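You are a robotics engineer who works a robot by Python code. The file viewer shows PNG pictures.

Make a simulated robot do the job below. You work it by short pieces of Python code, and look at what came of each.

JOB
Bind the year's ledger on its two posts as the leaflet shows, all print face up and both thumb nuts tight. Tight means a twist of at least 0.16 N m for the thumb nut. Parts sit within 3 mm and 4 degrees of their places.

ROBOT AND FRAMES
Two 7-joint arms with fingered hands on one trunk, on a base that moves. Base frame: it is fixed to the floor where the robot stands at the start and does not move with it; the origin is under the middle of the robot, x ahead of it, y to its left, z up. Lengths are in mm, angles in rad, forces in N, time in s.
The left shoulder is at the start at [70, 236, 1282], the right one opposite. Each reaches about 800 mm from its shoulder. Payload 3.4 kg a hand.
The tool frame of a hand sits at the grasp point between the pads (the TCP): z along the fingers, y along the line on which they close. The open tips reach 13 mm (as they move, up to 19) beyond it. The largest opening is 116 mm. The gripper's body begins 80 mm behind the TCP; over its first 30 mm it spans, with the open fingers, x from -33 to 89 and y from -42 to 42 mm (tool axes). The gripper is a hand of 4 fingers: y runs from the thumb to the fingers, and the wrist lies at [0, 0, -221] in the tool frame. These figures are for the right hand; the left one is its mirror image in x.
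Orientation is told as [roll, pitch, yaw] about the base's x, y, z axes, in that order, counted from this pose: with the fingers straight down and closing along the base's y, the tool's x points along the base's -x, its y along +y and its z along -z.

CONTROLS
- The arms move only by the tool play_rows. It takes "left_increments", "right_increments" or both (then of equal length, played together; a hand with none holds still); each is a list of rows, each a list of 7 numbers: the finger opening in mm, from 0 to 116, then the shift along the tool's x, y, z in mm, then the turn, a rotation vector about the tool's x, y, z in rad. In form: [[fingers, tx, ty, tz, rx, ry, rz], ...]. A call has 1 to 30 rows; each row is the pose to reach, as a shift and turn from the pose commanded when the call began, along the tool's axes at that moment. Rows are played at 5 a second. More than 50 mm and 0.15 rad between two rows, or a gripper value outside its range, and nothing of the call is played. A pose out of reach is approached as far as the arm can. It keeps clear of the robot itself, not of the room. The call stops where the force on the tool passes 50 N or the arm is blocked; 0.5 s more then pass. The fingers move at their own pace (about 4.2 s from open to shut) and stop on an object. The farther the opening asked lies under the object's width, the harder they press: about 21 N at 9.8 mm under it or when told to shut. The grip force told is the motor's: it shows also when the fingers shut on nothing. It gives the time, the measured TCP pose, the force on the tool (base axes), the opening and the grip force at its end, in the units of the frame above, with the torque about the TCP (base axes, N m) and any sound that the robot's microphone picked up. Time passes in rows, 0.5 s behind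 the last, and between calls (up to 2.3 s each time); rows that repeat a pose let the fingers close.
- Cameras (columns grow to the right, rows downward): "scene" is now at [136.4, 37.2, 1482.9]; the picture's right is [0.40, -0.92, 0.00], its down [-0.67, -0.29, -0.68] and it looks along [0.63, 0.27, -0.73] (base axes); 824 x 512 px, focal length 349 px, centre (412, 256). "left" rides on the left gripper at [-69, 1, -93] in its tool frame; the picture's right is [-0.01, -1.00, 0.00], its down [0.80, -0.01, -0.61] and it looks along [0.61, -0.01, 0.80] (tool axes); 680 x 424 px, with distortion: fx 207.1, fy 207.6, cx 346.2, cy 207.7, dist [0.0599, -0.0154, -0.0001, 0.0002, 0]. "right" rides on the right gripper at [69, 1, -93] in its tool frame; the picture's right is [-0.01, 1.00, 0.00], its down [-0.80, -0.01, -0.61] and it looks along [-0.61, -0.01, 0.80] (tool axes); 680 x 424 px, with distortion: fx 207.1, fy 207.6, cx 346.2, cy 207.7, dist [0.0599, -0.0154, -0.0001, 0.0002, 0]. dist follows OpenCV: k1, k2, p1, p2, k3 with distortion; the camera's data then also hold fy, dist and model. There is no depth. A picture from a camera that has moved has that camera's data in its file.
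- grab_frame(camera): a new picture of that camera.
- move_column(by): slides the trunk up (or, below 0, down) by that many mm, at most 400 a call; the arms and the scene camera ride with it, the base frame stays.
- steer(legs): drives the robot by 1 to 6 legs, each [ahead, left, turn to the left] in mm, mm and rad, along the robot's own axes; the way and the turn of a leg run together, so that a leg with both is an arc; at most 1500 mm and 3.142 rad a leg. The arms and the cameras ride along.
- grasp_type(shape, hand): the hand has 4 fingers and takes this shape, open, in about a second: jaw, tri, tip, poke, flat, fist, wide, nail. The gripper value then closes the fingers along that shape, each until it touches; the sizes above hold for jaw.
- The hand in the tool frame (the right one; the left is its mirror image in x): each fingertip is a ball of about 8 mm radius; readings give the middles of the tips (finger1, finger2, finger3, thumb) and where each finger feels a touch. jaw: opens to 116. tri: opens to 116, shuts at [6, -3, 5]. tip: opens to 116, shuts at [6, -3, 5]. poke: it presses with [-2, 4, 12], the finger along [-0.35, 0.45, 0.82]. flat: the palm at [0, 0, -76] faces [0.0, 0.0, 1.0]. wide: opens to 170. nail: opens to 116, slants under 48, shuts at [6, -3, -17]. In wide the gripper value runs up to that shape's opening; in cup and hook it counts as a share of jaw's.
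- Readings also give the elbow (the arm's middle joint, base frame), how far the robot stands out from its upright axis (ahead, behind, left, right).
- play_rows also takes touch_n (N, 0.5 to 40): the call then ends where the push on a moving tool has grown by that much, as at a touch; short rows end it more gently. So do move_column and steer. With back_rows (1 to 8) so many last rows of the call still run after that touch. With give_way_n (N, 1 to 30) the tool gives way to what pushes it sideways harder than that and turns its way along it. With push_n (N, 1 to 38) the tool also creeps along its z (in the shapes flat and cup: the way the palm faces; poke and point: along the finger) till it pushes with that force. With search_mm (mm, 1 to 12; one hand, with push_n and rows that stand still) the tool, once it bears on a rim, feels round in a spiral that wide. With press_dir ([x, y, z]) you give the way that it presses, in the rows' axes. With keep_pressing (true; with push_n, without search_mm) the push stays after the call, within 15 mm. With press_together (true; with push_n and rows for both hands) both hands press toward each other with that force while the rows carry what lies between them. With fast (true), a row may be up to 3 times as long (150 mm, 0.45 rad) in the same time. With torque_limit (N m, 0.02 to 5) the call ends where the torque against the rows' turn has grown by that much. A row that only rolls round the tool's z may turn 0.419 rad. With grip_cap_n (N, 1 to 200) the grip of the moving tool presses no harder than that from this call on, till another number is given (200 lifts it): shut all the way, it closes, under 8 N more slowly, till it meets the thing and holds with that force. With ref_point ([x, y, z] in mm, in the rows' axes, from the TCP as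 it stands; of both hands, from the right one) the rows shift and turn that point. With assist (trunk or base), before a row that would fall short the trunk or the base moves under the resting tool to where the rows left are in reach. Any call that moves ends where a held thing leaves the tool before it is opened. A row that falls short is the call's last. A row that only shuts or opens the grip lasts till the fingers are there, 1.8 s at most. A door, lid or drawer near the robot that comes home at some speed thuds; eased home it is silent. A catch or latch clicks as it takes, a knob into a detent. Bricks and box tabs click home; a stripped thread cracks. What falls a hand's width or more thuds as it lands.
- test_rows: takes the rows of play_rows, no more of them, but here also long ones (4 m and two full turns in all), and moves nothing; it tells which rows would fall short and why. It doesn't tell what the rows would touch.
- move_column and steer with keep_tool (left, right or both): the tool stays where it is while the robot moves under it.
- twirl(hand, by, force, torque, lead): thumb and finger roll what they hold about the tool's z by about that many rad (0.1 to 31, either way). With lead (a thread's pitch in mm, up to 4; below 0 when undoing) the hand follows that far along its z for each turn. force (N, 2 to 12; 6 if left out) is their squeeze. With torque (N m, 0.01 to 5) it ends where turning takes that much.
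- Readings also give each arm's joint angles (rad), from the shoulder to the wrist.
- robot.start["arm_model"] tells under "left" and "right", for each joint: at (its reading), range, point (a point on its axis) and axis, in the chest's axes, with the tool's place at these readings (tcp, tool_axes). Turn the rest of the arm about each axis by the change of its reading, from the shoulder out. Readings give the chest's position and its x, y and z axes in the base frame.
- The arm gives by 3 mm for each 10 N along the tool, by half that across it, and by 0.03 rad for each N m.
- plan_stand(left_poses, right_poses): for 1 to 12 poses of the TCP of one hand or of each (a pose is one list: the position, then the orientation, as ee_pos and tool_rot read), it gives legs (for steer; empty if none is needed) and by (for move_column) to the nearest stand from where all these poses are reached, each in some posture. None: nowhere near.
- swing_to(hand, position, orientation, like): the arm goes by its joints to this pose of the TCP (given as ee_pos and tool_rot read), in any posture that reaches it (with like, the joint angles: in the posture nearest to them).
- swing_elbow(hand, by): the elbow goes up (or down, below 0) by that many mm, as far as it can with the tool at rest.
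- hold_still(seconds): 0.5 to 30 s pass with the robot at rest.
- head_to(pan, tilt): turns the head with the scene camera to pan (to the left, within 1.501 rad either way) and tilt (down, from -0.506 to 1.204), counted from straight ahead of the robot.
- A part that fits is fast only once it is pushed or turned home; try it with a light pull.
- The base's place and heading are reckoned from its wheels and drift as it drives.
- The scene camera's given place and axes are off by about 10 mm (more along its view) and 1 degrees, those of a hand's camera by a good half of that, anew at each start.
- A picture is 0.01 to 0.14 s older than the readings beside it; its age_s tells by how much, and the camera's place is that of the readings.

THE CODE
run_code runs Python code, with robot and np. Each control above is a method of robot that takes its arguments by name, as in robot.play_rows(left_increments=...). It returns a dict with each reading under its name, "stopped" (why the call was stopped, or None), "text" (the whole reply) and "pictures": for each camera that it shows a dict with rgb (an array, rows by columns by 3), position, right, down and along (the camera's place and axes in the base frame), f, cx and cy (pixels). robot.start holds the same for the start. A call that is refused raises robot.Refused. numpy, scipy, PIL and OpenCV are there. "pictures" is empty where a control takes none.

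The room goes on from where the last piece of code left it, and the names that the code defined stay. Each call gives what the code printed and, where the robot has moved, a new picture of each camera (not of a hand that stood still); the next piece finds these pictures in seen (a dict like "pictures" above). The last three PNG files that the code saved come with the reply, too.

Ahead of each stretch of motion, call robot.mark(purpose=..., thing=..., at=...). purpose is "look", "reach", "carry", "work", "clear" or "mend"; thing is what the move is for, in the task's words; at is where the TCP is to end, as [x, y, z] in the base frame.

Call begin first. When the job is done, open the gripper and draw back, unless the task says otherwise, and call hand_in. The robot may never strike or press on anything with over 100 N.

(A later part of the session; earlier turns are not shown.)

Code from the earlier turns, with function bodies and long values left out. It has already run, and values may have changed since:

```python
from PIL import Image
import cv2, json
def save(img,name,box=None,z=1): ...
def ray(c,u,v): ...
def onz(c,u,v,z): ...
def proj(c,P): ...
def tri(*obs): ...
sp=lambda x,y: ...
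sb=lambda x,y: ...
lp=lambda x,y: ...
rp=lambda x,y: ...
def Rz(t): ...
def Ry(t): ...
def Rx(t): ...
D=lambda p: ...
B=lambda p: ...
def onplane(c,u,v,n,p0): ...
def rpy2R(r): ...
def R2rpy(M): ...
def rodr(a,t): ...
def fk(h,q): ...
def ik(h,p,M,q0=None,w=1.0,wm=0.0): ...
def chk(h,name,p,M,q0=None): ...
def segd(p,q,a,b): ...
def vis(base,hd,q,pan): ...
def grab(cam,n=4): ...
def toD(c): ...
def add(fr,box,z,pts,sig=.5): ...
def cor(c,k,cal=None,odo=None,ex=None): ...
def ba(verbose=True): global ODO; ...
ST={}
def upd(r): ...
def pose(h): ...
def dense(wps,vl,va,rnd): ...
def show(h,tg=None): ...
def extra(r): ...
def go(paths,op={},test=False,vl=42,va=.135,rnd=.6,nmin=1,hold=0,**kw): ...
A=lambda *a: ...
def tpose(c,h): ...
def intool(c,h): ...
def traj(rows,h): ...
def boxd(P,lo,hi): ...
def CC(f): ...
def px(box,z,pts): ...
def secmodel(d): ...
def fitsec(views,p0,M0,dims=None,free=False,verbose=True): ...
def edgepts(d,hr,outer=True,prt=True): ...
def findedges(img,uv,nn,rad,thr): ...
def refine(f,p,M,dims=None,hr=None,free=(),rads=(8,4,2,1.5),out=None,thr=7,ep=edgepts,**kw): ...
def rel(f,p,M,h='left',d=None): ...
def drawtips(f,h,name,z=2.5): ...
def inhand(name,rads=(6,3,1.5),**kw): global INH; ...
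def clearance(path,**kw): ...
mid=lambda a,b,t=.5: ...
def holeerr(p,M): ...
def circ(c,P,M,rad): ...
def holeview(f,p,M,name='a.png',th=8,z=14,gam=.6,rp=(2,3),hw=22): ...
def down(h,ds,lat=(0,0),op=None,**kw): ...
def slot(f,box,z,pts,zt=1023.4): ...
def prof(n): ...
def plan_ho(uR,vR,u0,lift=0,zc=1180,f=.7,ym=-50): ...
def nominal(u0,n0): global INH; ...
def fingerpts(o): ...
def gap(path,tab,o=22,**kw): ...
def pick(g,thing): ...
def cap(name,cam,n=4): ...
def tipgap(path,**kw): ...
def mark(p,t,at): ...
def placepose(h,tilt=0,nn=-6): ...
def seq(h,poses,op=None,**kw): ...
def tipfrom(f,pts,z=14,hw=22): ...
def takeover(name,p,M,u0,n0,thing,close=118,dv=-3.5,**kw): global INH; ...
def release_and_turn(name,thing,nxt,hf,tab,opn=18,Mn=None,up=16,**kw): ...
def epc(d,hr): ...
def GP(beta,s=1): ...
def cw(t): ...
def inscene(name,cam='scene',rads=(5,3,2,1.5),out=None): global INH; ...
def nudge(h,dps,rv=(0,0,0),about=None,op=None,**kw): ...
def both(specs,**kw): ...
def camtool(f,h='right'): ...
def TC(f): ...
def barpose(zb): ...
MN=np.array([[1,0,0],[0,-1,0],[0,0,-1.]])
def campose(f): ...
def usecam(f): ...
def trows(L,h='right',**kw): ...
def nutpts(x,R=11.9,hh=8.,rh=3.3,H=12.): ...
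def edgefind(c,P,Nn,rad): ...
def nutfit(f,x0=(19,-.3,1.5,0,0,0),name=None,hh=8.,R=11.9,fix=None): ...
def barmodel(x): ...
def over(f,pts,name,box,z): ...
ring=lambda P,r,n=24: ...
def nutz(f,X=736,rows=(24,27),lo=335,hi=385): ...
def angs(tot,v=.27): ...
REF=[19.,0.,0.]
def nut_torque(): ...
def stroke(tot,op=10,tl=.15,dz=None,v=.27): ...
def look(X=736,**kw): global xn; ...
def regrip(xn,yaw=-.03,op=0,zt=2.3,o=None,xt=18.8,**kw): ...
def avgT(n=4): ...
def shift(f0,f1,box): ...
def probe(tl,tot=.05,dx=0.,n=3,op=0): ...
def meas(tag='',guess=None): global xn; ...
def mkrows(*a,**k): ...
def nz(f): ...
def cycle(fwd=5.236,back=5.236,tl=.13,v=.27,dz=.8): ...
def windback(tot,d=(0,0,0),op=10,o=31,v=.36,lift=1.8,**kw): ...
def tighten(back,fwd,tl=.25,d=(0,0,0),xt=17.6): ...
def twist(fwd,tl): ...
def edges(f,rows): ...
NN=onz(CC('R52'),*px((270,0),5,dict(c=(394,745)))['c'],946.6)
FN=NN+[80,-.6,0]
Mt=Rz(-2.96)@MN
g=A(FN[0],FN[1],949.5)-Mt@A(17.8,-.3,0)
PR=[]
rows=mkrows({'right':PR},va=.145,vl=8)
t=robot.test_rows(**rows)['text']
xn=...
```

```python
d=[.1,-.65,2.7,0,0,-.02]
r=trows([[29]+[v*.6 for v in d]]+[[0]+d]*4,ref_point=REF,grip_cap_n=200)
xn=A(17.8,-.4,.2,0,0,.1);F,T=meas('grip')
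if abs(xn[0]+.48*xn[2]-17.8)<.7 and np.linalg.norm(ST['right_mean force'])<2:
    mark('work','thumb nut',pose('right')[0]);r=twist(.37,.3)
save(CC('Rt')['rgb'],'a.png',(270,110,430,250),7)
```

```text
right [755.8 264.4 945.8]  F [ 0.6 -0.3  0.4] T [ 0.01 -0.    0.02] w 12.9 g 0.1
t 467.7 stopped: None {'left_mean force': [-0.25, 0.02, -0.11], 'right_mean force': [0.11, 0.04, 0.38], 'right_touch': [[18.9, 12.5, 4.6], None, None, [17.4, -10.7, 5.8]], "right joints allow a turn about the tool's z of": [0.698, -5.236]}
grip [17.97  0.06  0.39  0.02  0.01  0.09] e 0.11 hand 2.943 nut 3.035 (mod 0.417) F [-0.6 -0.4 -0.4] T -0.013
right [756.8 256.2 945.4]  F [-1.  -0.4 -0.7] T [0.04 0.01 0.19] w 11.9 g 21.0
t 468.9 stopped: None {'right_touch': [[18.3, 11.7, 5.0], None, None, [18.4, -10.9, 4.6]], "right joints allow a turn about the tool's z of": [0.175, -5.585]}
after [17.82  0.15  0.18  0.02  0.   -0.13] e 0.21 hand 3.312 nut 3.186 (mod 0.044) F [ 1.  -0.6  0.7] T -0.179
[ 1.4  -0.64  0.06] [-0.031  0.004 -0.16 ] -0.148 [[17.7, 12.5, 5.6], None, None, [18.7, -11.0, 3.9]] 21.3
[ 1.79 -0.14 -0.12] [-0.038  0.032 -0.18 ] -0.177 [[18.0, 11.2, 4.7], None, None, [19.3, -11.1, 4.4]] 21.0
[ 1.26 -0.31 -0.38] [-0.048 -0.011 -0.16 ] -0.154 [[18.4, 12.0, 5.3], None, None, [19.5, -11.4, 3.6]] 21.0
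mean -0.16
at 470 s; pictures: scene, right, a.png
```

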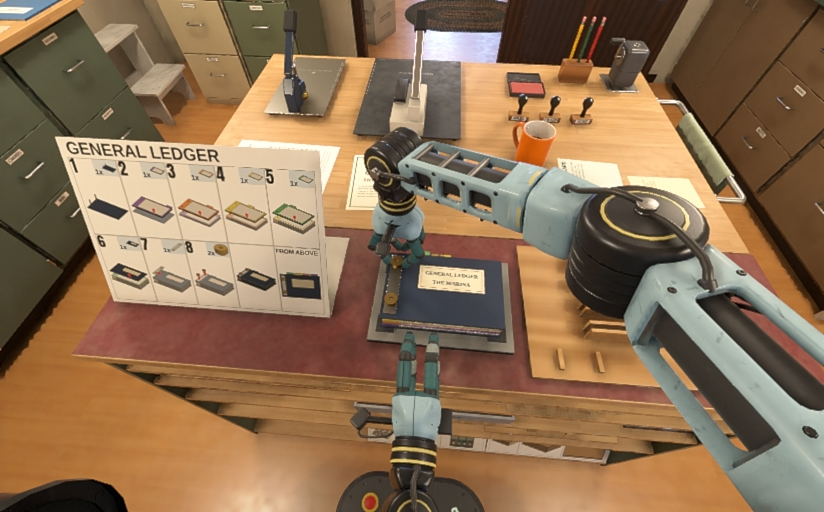

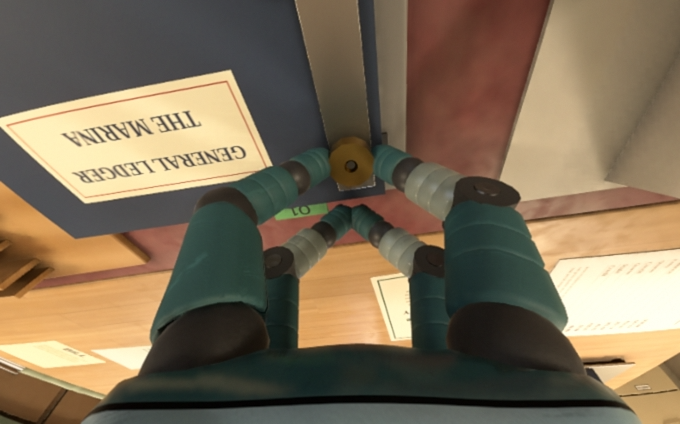

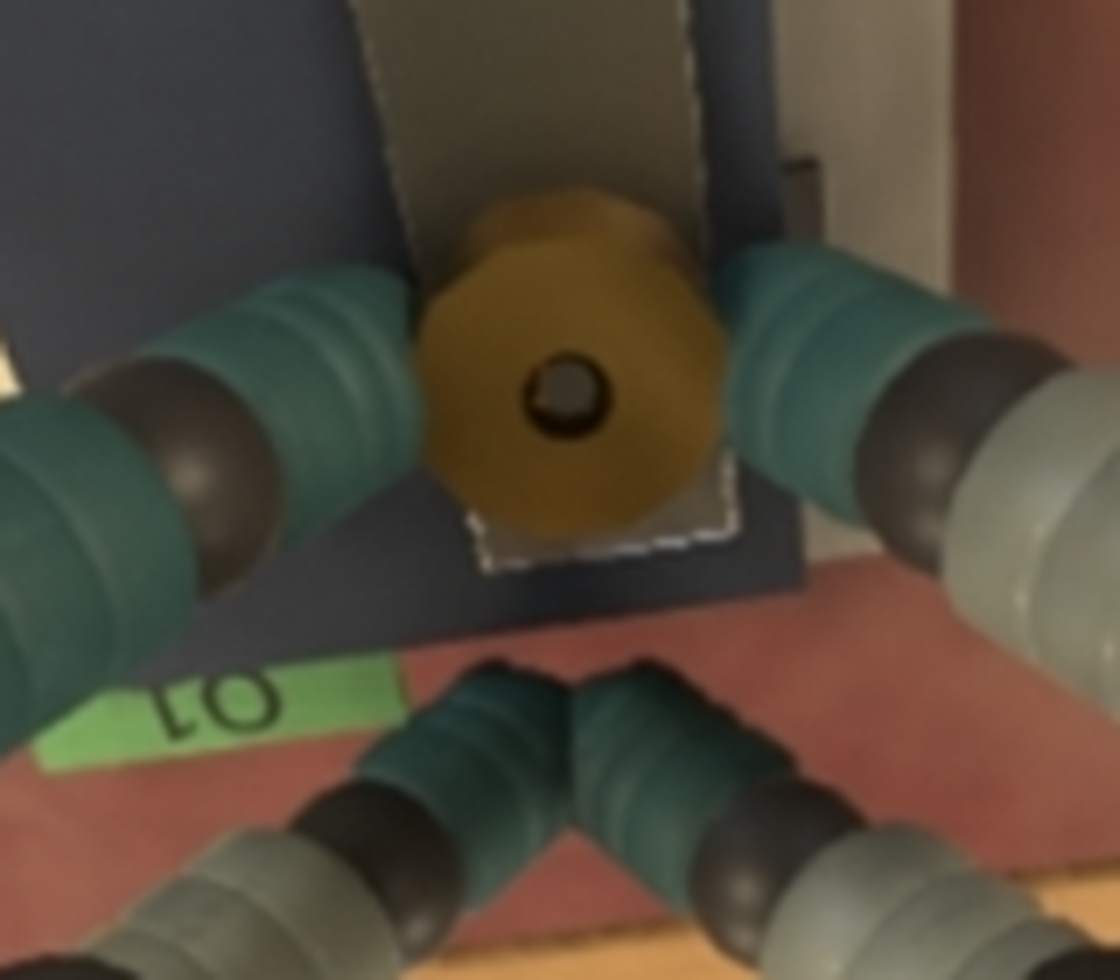

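```python
def twist(fwd,tl):
    n=int(np.ceil((fwd-.1)/.125));an=list(np.linspace(0,fwd-.1,n+1)[1:])+[fwd-.04,fwd-.012,fwd]
    r=trows([(0,0,0,0,0,0,a) for a in an],ref_point=REF,torque_limit=tl);xn[0]-=.6*nut_torque()[0][0];meas('after');avgT(3);return r
r=tighten(.57,.4,tl=.3,d=(0,.3,.1),xt=17.8)
```

```text
right [755.3 270.1 944.4]  F [-0.8  0.6  0.1] T [ 0.01 -0.03  0.03] w 14.0 g 20.8
t 474.8 stopped: None {'left_mean force': [-0.02, -0.3, 0.16], 'right_mean force': [-0.69, 0.22, 0.25], 'right_touch': [[18.0, 9.9, 4.1], None, None, [19.2, -12.9, 4.1]], "right joints allow a turn about the tool's z of": [0.873, -5.061]}
grip [17.47 -1.72 -0.19 -0.01 -0.   -0.07] e 0.12 hand 2.747 nut 2.676 (mod 0.058) F [ 0.6  0.9 -0.1] T -0.046
right [754.4 261.7 945.2]  F [-5.9  1.7  0.4] T [ 0.06 -0.    0.07] w 14.0 g 21.1
t 476.4 stopped: None {'right_touch': [[17.1, 10.1, 4.7], None, None, [16.7, -11.8, 2.8]], "right joints allow a turn about the tool's z of": [0.349, -5.411]}
after [15.18 -1.5   0.52  0.   -0.01  0.21] e 0.18 hand 3.140 nut 3.353 (mod 0.211) F [ 5.9  1.7 -0.4] T -0.103
[ 6.69  1.53 -0.3 ] [-0.044  0.004 -0.12 ] -0.149 [[17.3, 9.5, 4.7], None, None, [17.4, -11.7, 2.7]] 21.3
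[ 6.74  1.8  -0.11] [-0.022  0.002 -0.12 ] -0.154 [[17.3, 10.4, 4.1], None, None, [16.7, -12.1, 3.3]] 21.3
[6.08 1.87 0.39] [ 0.01   0.004 -0.11 ] -0.146 [[16.7, 9.7, 4.1], None, None, [17.2, -11.5, 3.1]] 20.4
mean -0.15
at 478 s; pictures: scene, right
```

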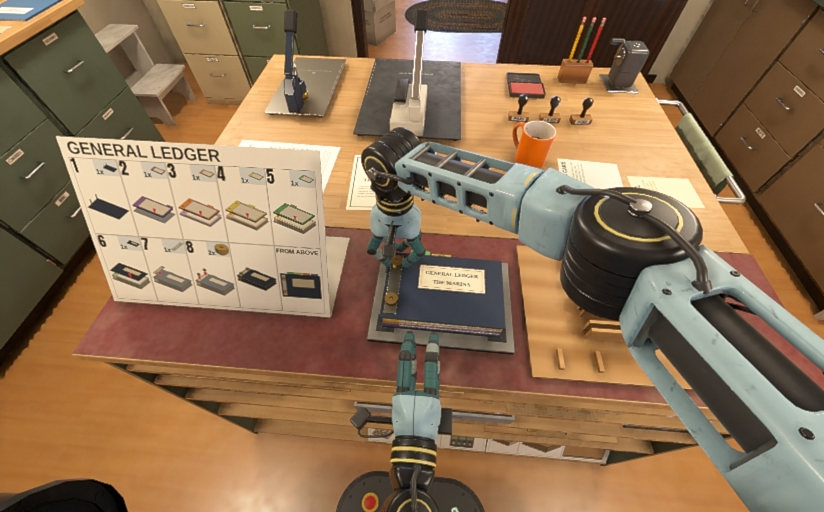

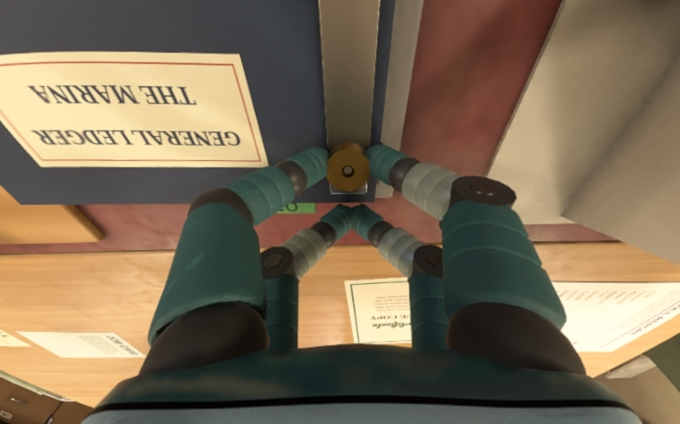

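```python
r=tighten(.35,.235,tl=.3,d=(-.4,-.4,0),xt=17.8)
```

```text
right [757.4 267.2 945.1]  F [-0.5 -1.2 -0.6] T [ 0.04 -0.05  0.02] w 14.2 g 21.4
t 483.2 stopped: None {'left_mean force': [-0.03, 0.17, -0.08], 'right_mean force': [0.18, -0.59, -0.01], 'right_touch': [[19.9, 12.4, 4.1], None, None, [19.1, -11.5, 2.8]], "right joints allow a turn about the tool's z of": [0.698, -5.061]}
grip [18.15  0.31 -0.68 -0.01 -0.    0.02] e 0.12 hand 2.793 nut 2.808 (mod 0.190) F [ 0.9 -1.   0.6] T -0.002
right [757.4 262.6 945.2]  F [-1.5 -1.2 -1.1] T [-0.02 -0.01  0.27] w 14.1 g 21.1
t 484.6 stopped: None {'right_touch': [[18.0, 12.2, 3.7], None, None, [19.1, -11.3, 4.3]], "right joints allow a turn about the tool's z of": [0.524, -5.411]}
after [18.01  0.23 -0.56  0.01  0.01 -0.16] e 0.13 hand 3.020 nut 2.861 (mod 0.243) F [ 1.6 -1.   1.1] T -0.25
[ 1.5  -1.4   0.12] [-0.017 -0.008 -0.26 ] -0.233 [[18.4, 12.6, 4.0], None, None, [19.0, -10.6, 3.8]] 20.8
[ 1.08 -0.88  0.06] [ 0.002 -0.021 -0.28 ] -0.263 [[18.2, 12.3, 3.8], None, None, [19.4, -11.3, 3.8]] 20.8
[ 1.12 -0.82  0.19] [-0.021 -0.022 -0.28 ] -0.264 [[18.1, 11.5, 4.1], None, None, [19.4, -11.2, 3.5]] 21.1
mean -0.254
at 486 s; pictures: scene, right
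```

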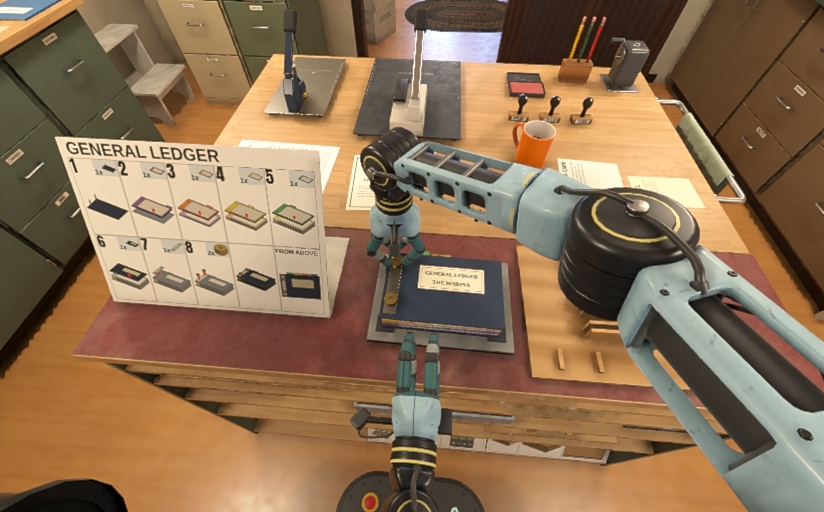

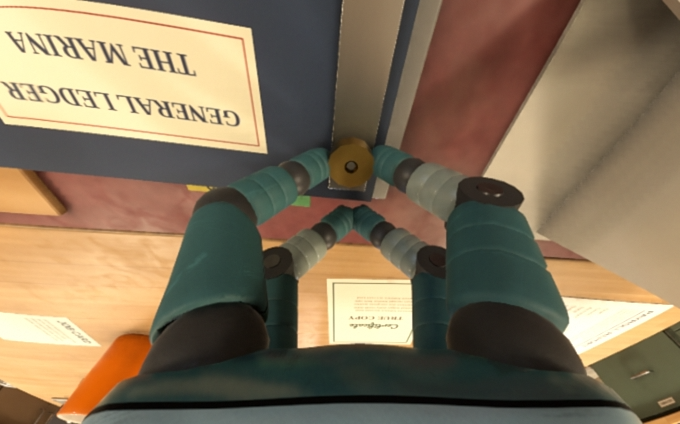

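```python
cap('L94','left')
g=A(660,60,1060);mark('clear','ledger',g)
r=trows([(36,0,0,0),(36,0,0,-3),(38,0,0,-10),(42,0,0,-22)])
cap('R53','right');cap('L95','left');pr,Mr=pose('right');pl,Ml=pose('left')
g=A(620,-40,1050)
PR=[(pr+A(-5,-10,50),Rz(-2.9)@MN),(g,Rz(-2.3)@MN)]
PL=[(pl+A(-25,30,15),Ml),(pl+A(-50,90,30),Ml)]
rows=mkrows({'right':PR,'left':PL},{'right':90,'left':lambda f:12 if f<.5 else 70});t=robot.test_rows(**rows)['text'];print(len(rows['right_increments']),t)
if t.startswith('every row'):
    mark('clear','ledger',g)
    r=go({'right':PR,'left':PL},{'right':90,'left':lambda f:12 if f<.5 else 70})
c=cap('S18','scene');save(c['rgb'],'a.png',(260,225,540,365),5)
save(CC('L95')['rgb'],'b.png',(200,0,400,424),2.5)
c=cap('R54','right');c=cap('L96','left');save(c['rgb'],'c.png',(200,40,420,300),4.5)
```

```text
right [757.6 261.9 967.6]  F [0.2 0.3 0. ] T [-0.01  0.    0.01] w 41.9 g 0.3
t 488.2 stopped: None {"right joints allow a turn about the tool's z of": [0.524, -5.411]}
13 every row is in reach
left fingertips at the last pose, as now bent (base frame): [[371.0, 489.0, 971.0], [385.0, 454.0, 976.0], [386.0, 457.0, 1003.0], [371.0, 492.0, 999.0]]
right fingertips at the last pose, as now bent (base frame): [[553.0, 194.0, 1046.0], [565.0, 230.0, 1046.0], [619.0, 211.0, 1046.0], [607.0, 176.0, 1045.0]]
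right [ 618.7  -37.  1049.9] err [-1.3  3.  -0.1] [ 0.002  0.002 -0.01 ] F [-0.1 -0.1 -0.7] T [ 0.    0.01 -0.04] w 89.1 g 0.0
left [526.7 291.1 987.7] err [ 0.1 -1.1  0.9] [ 0.002 -0.    -0.001] F [-0.9  0.   0. ] T [-0.03 -0.02 -0.03] w 69.8 g 0.0
t 491.6 stopped: None {"left joints allow a turn about the tool's z of": [2.269, -4.363], "right joints allow a turn about the tool's z of": [1.222, -4.712]}
at 492 s; pictures: scene, right, left, a.png, b.png, c.png
```

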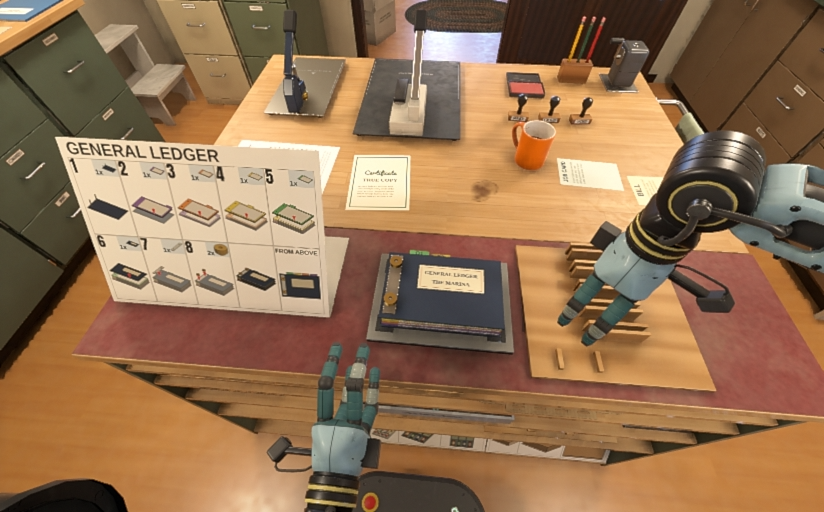

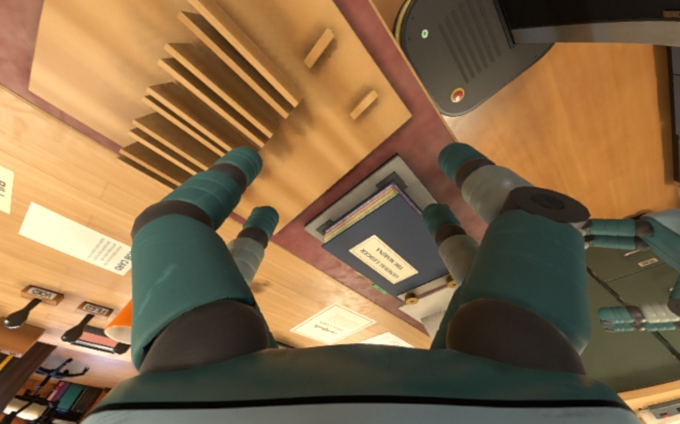

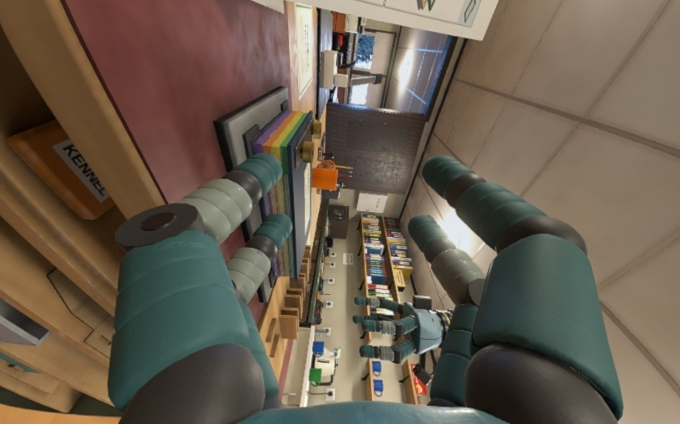

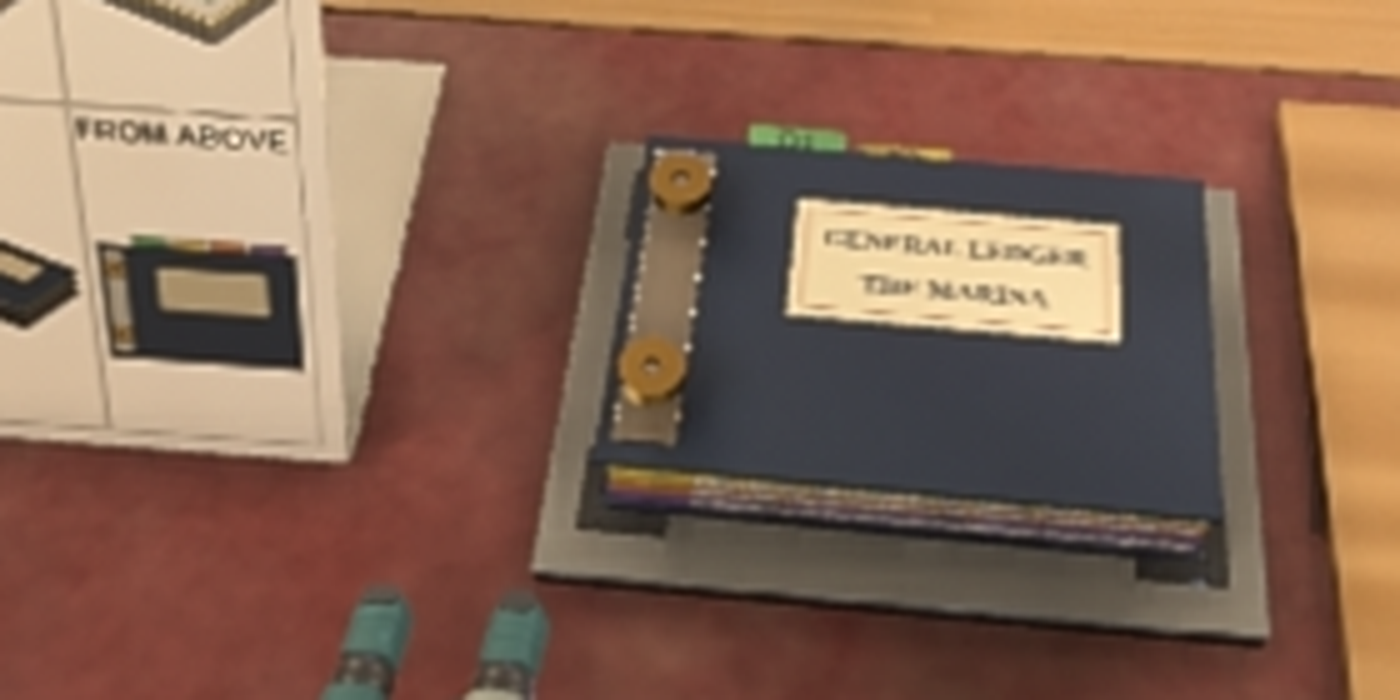

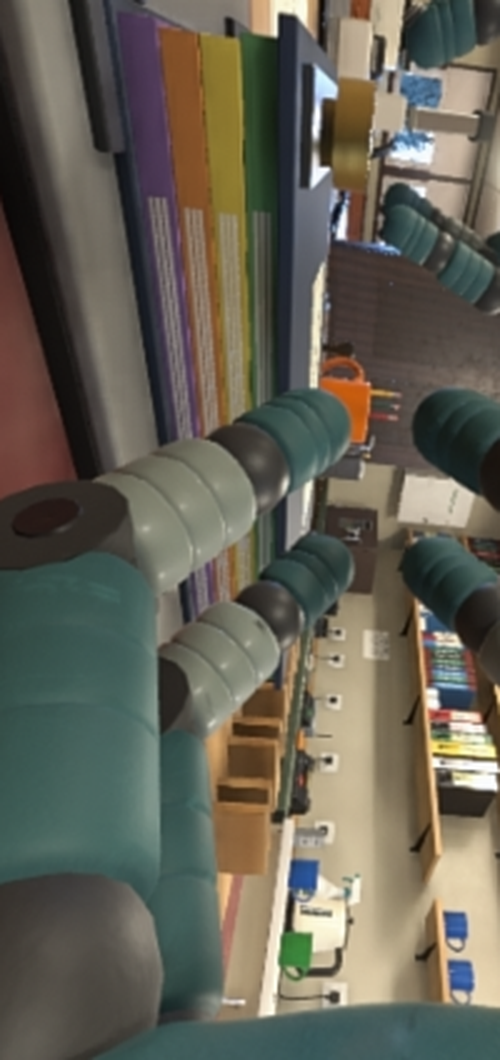

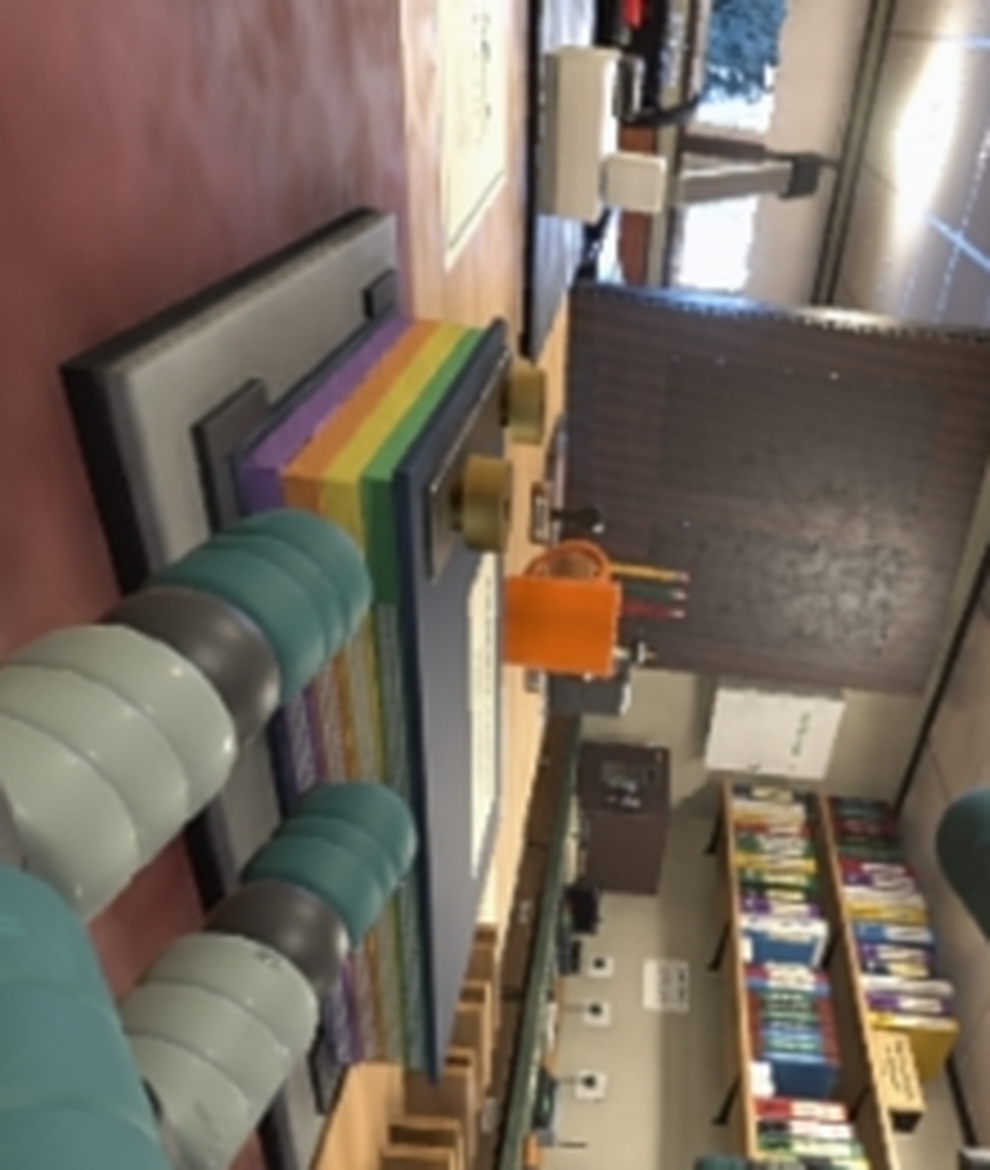

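```python
save(CC('R54')['rgb'],'a.png',(290,145,470,320),7)
```

```text
at 492 s; pictures: a.png
```

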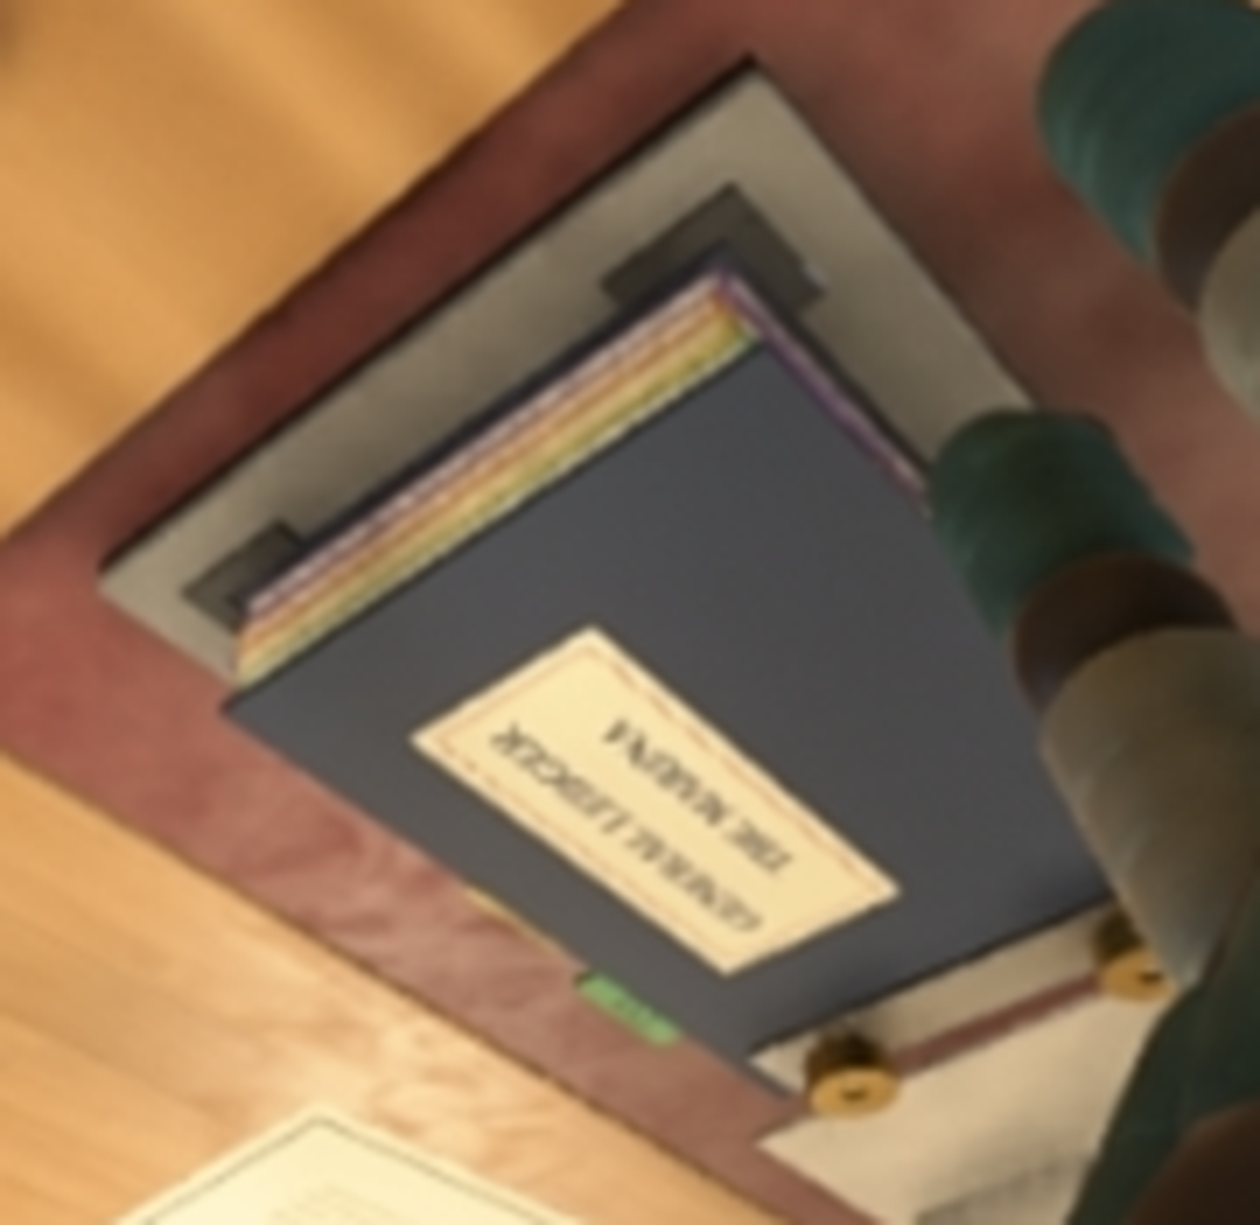

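Request:
hand_in()

```text
Handed in.
```

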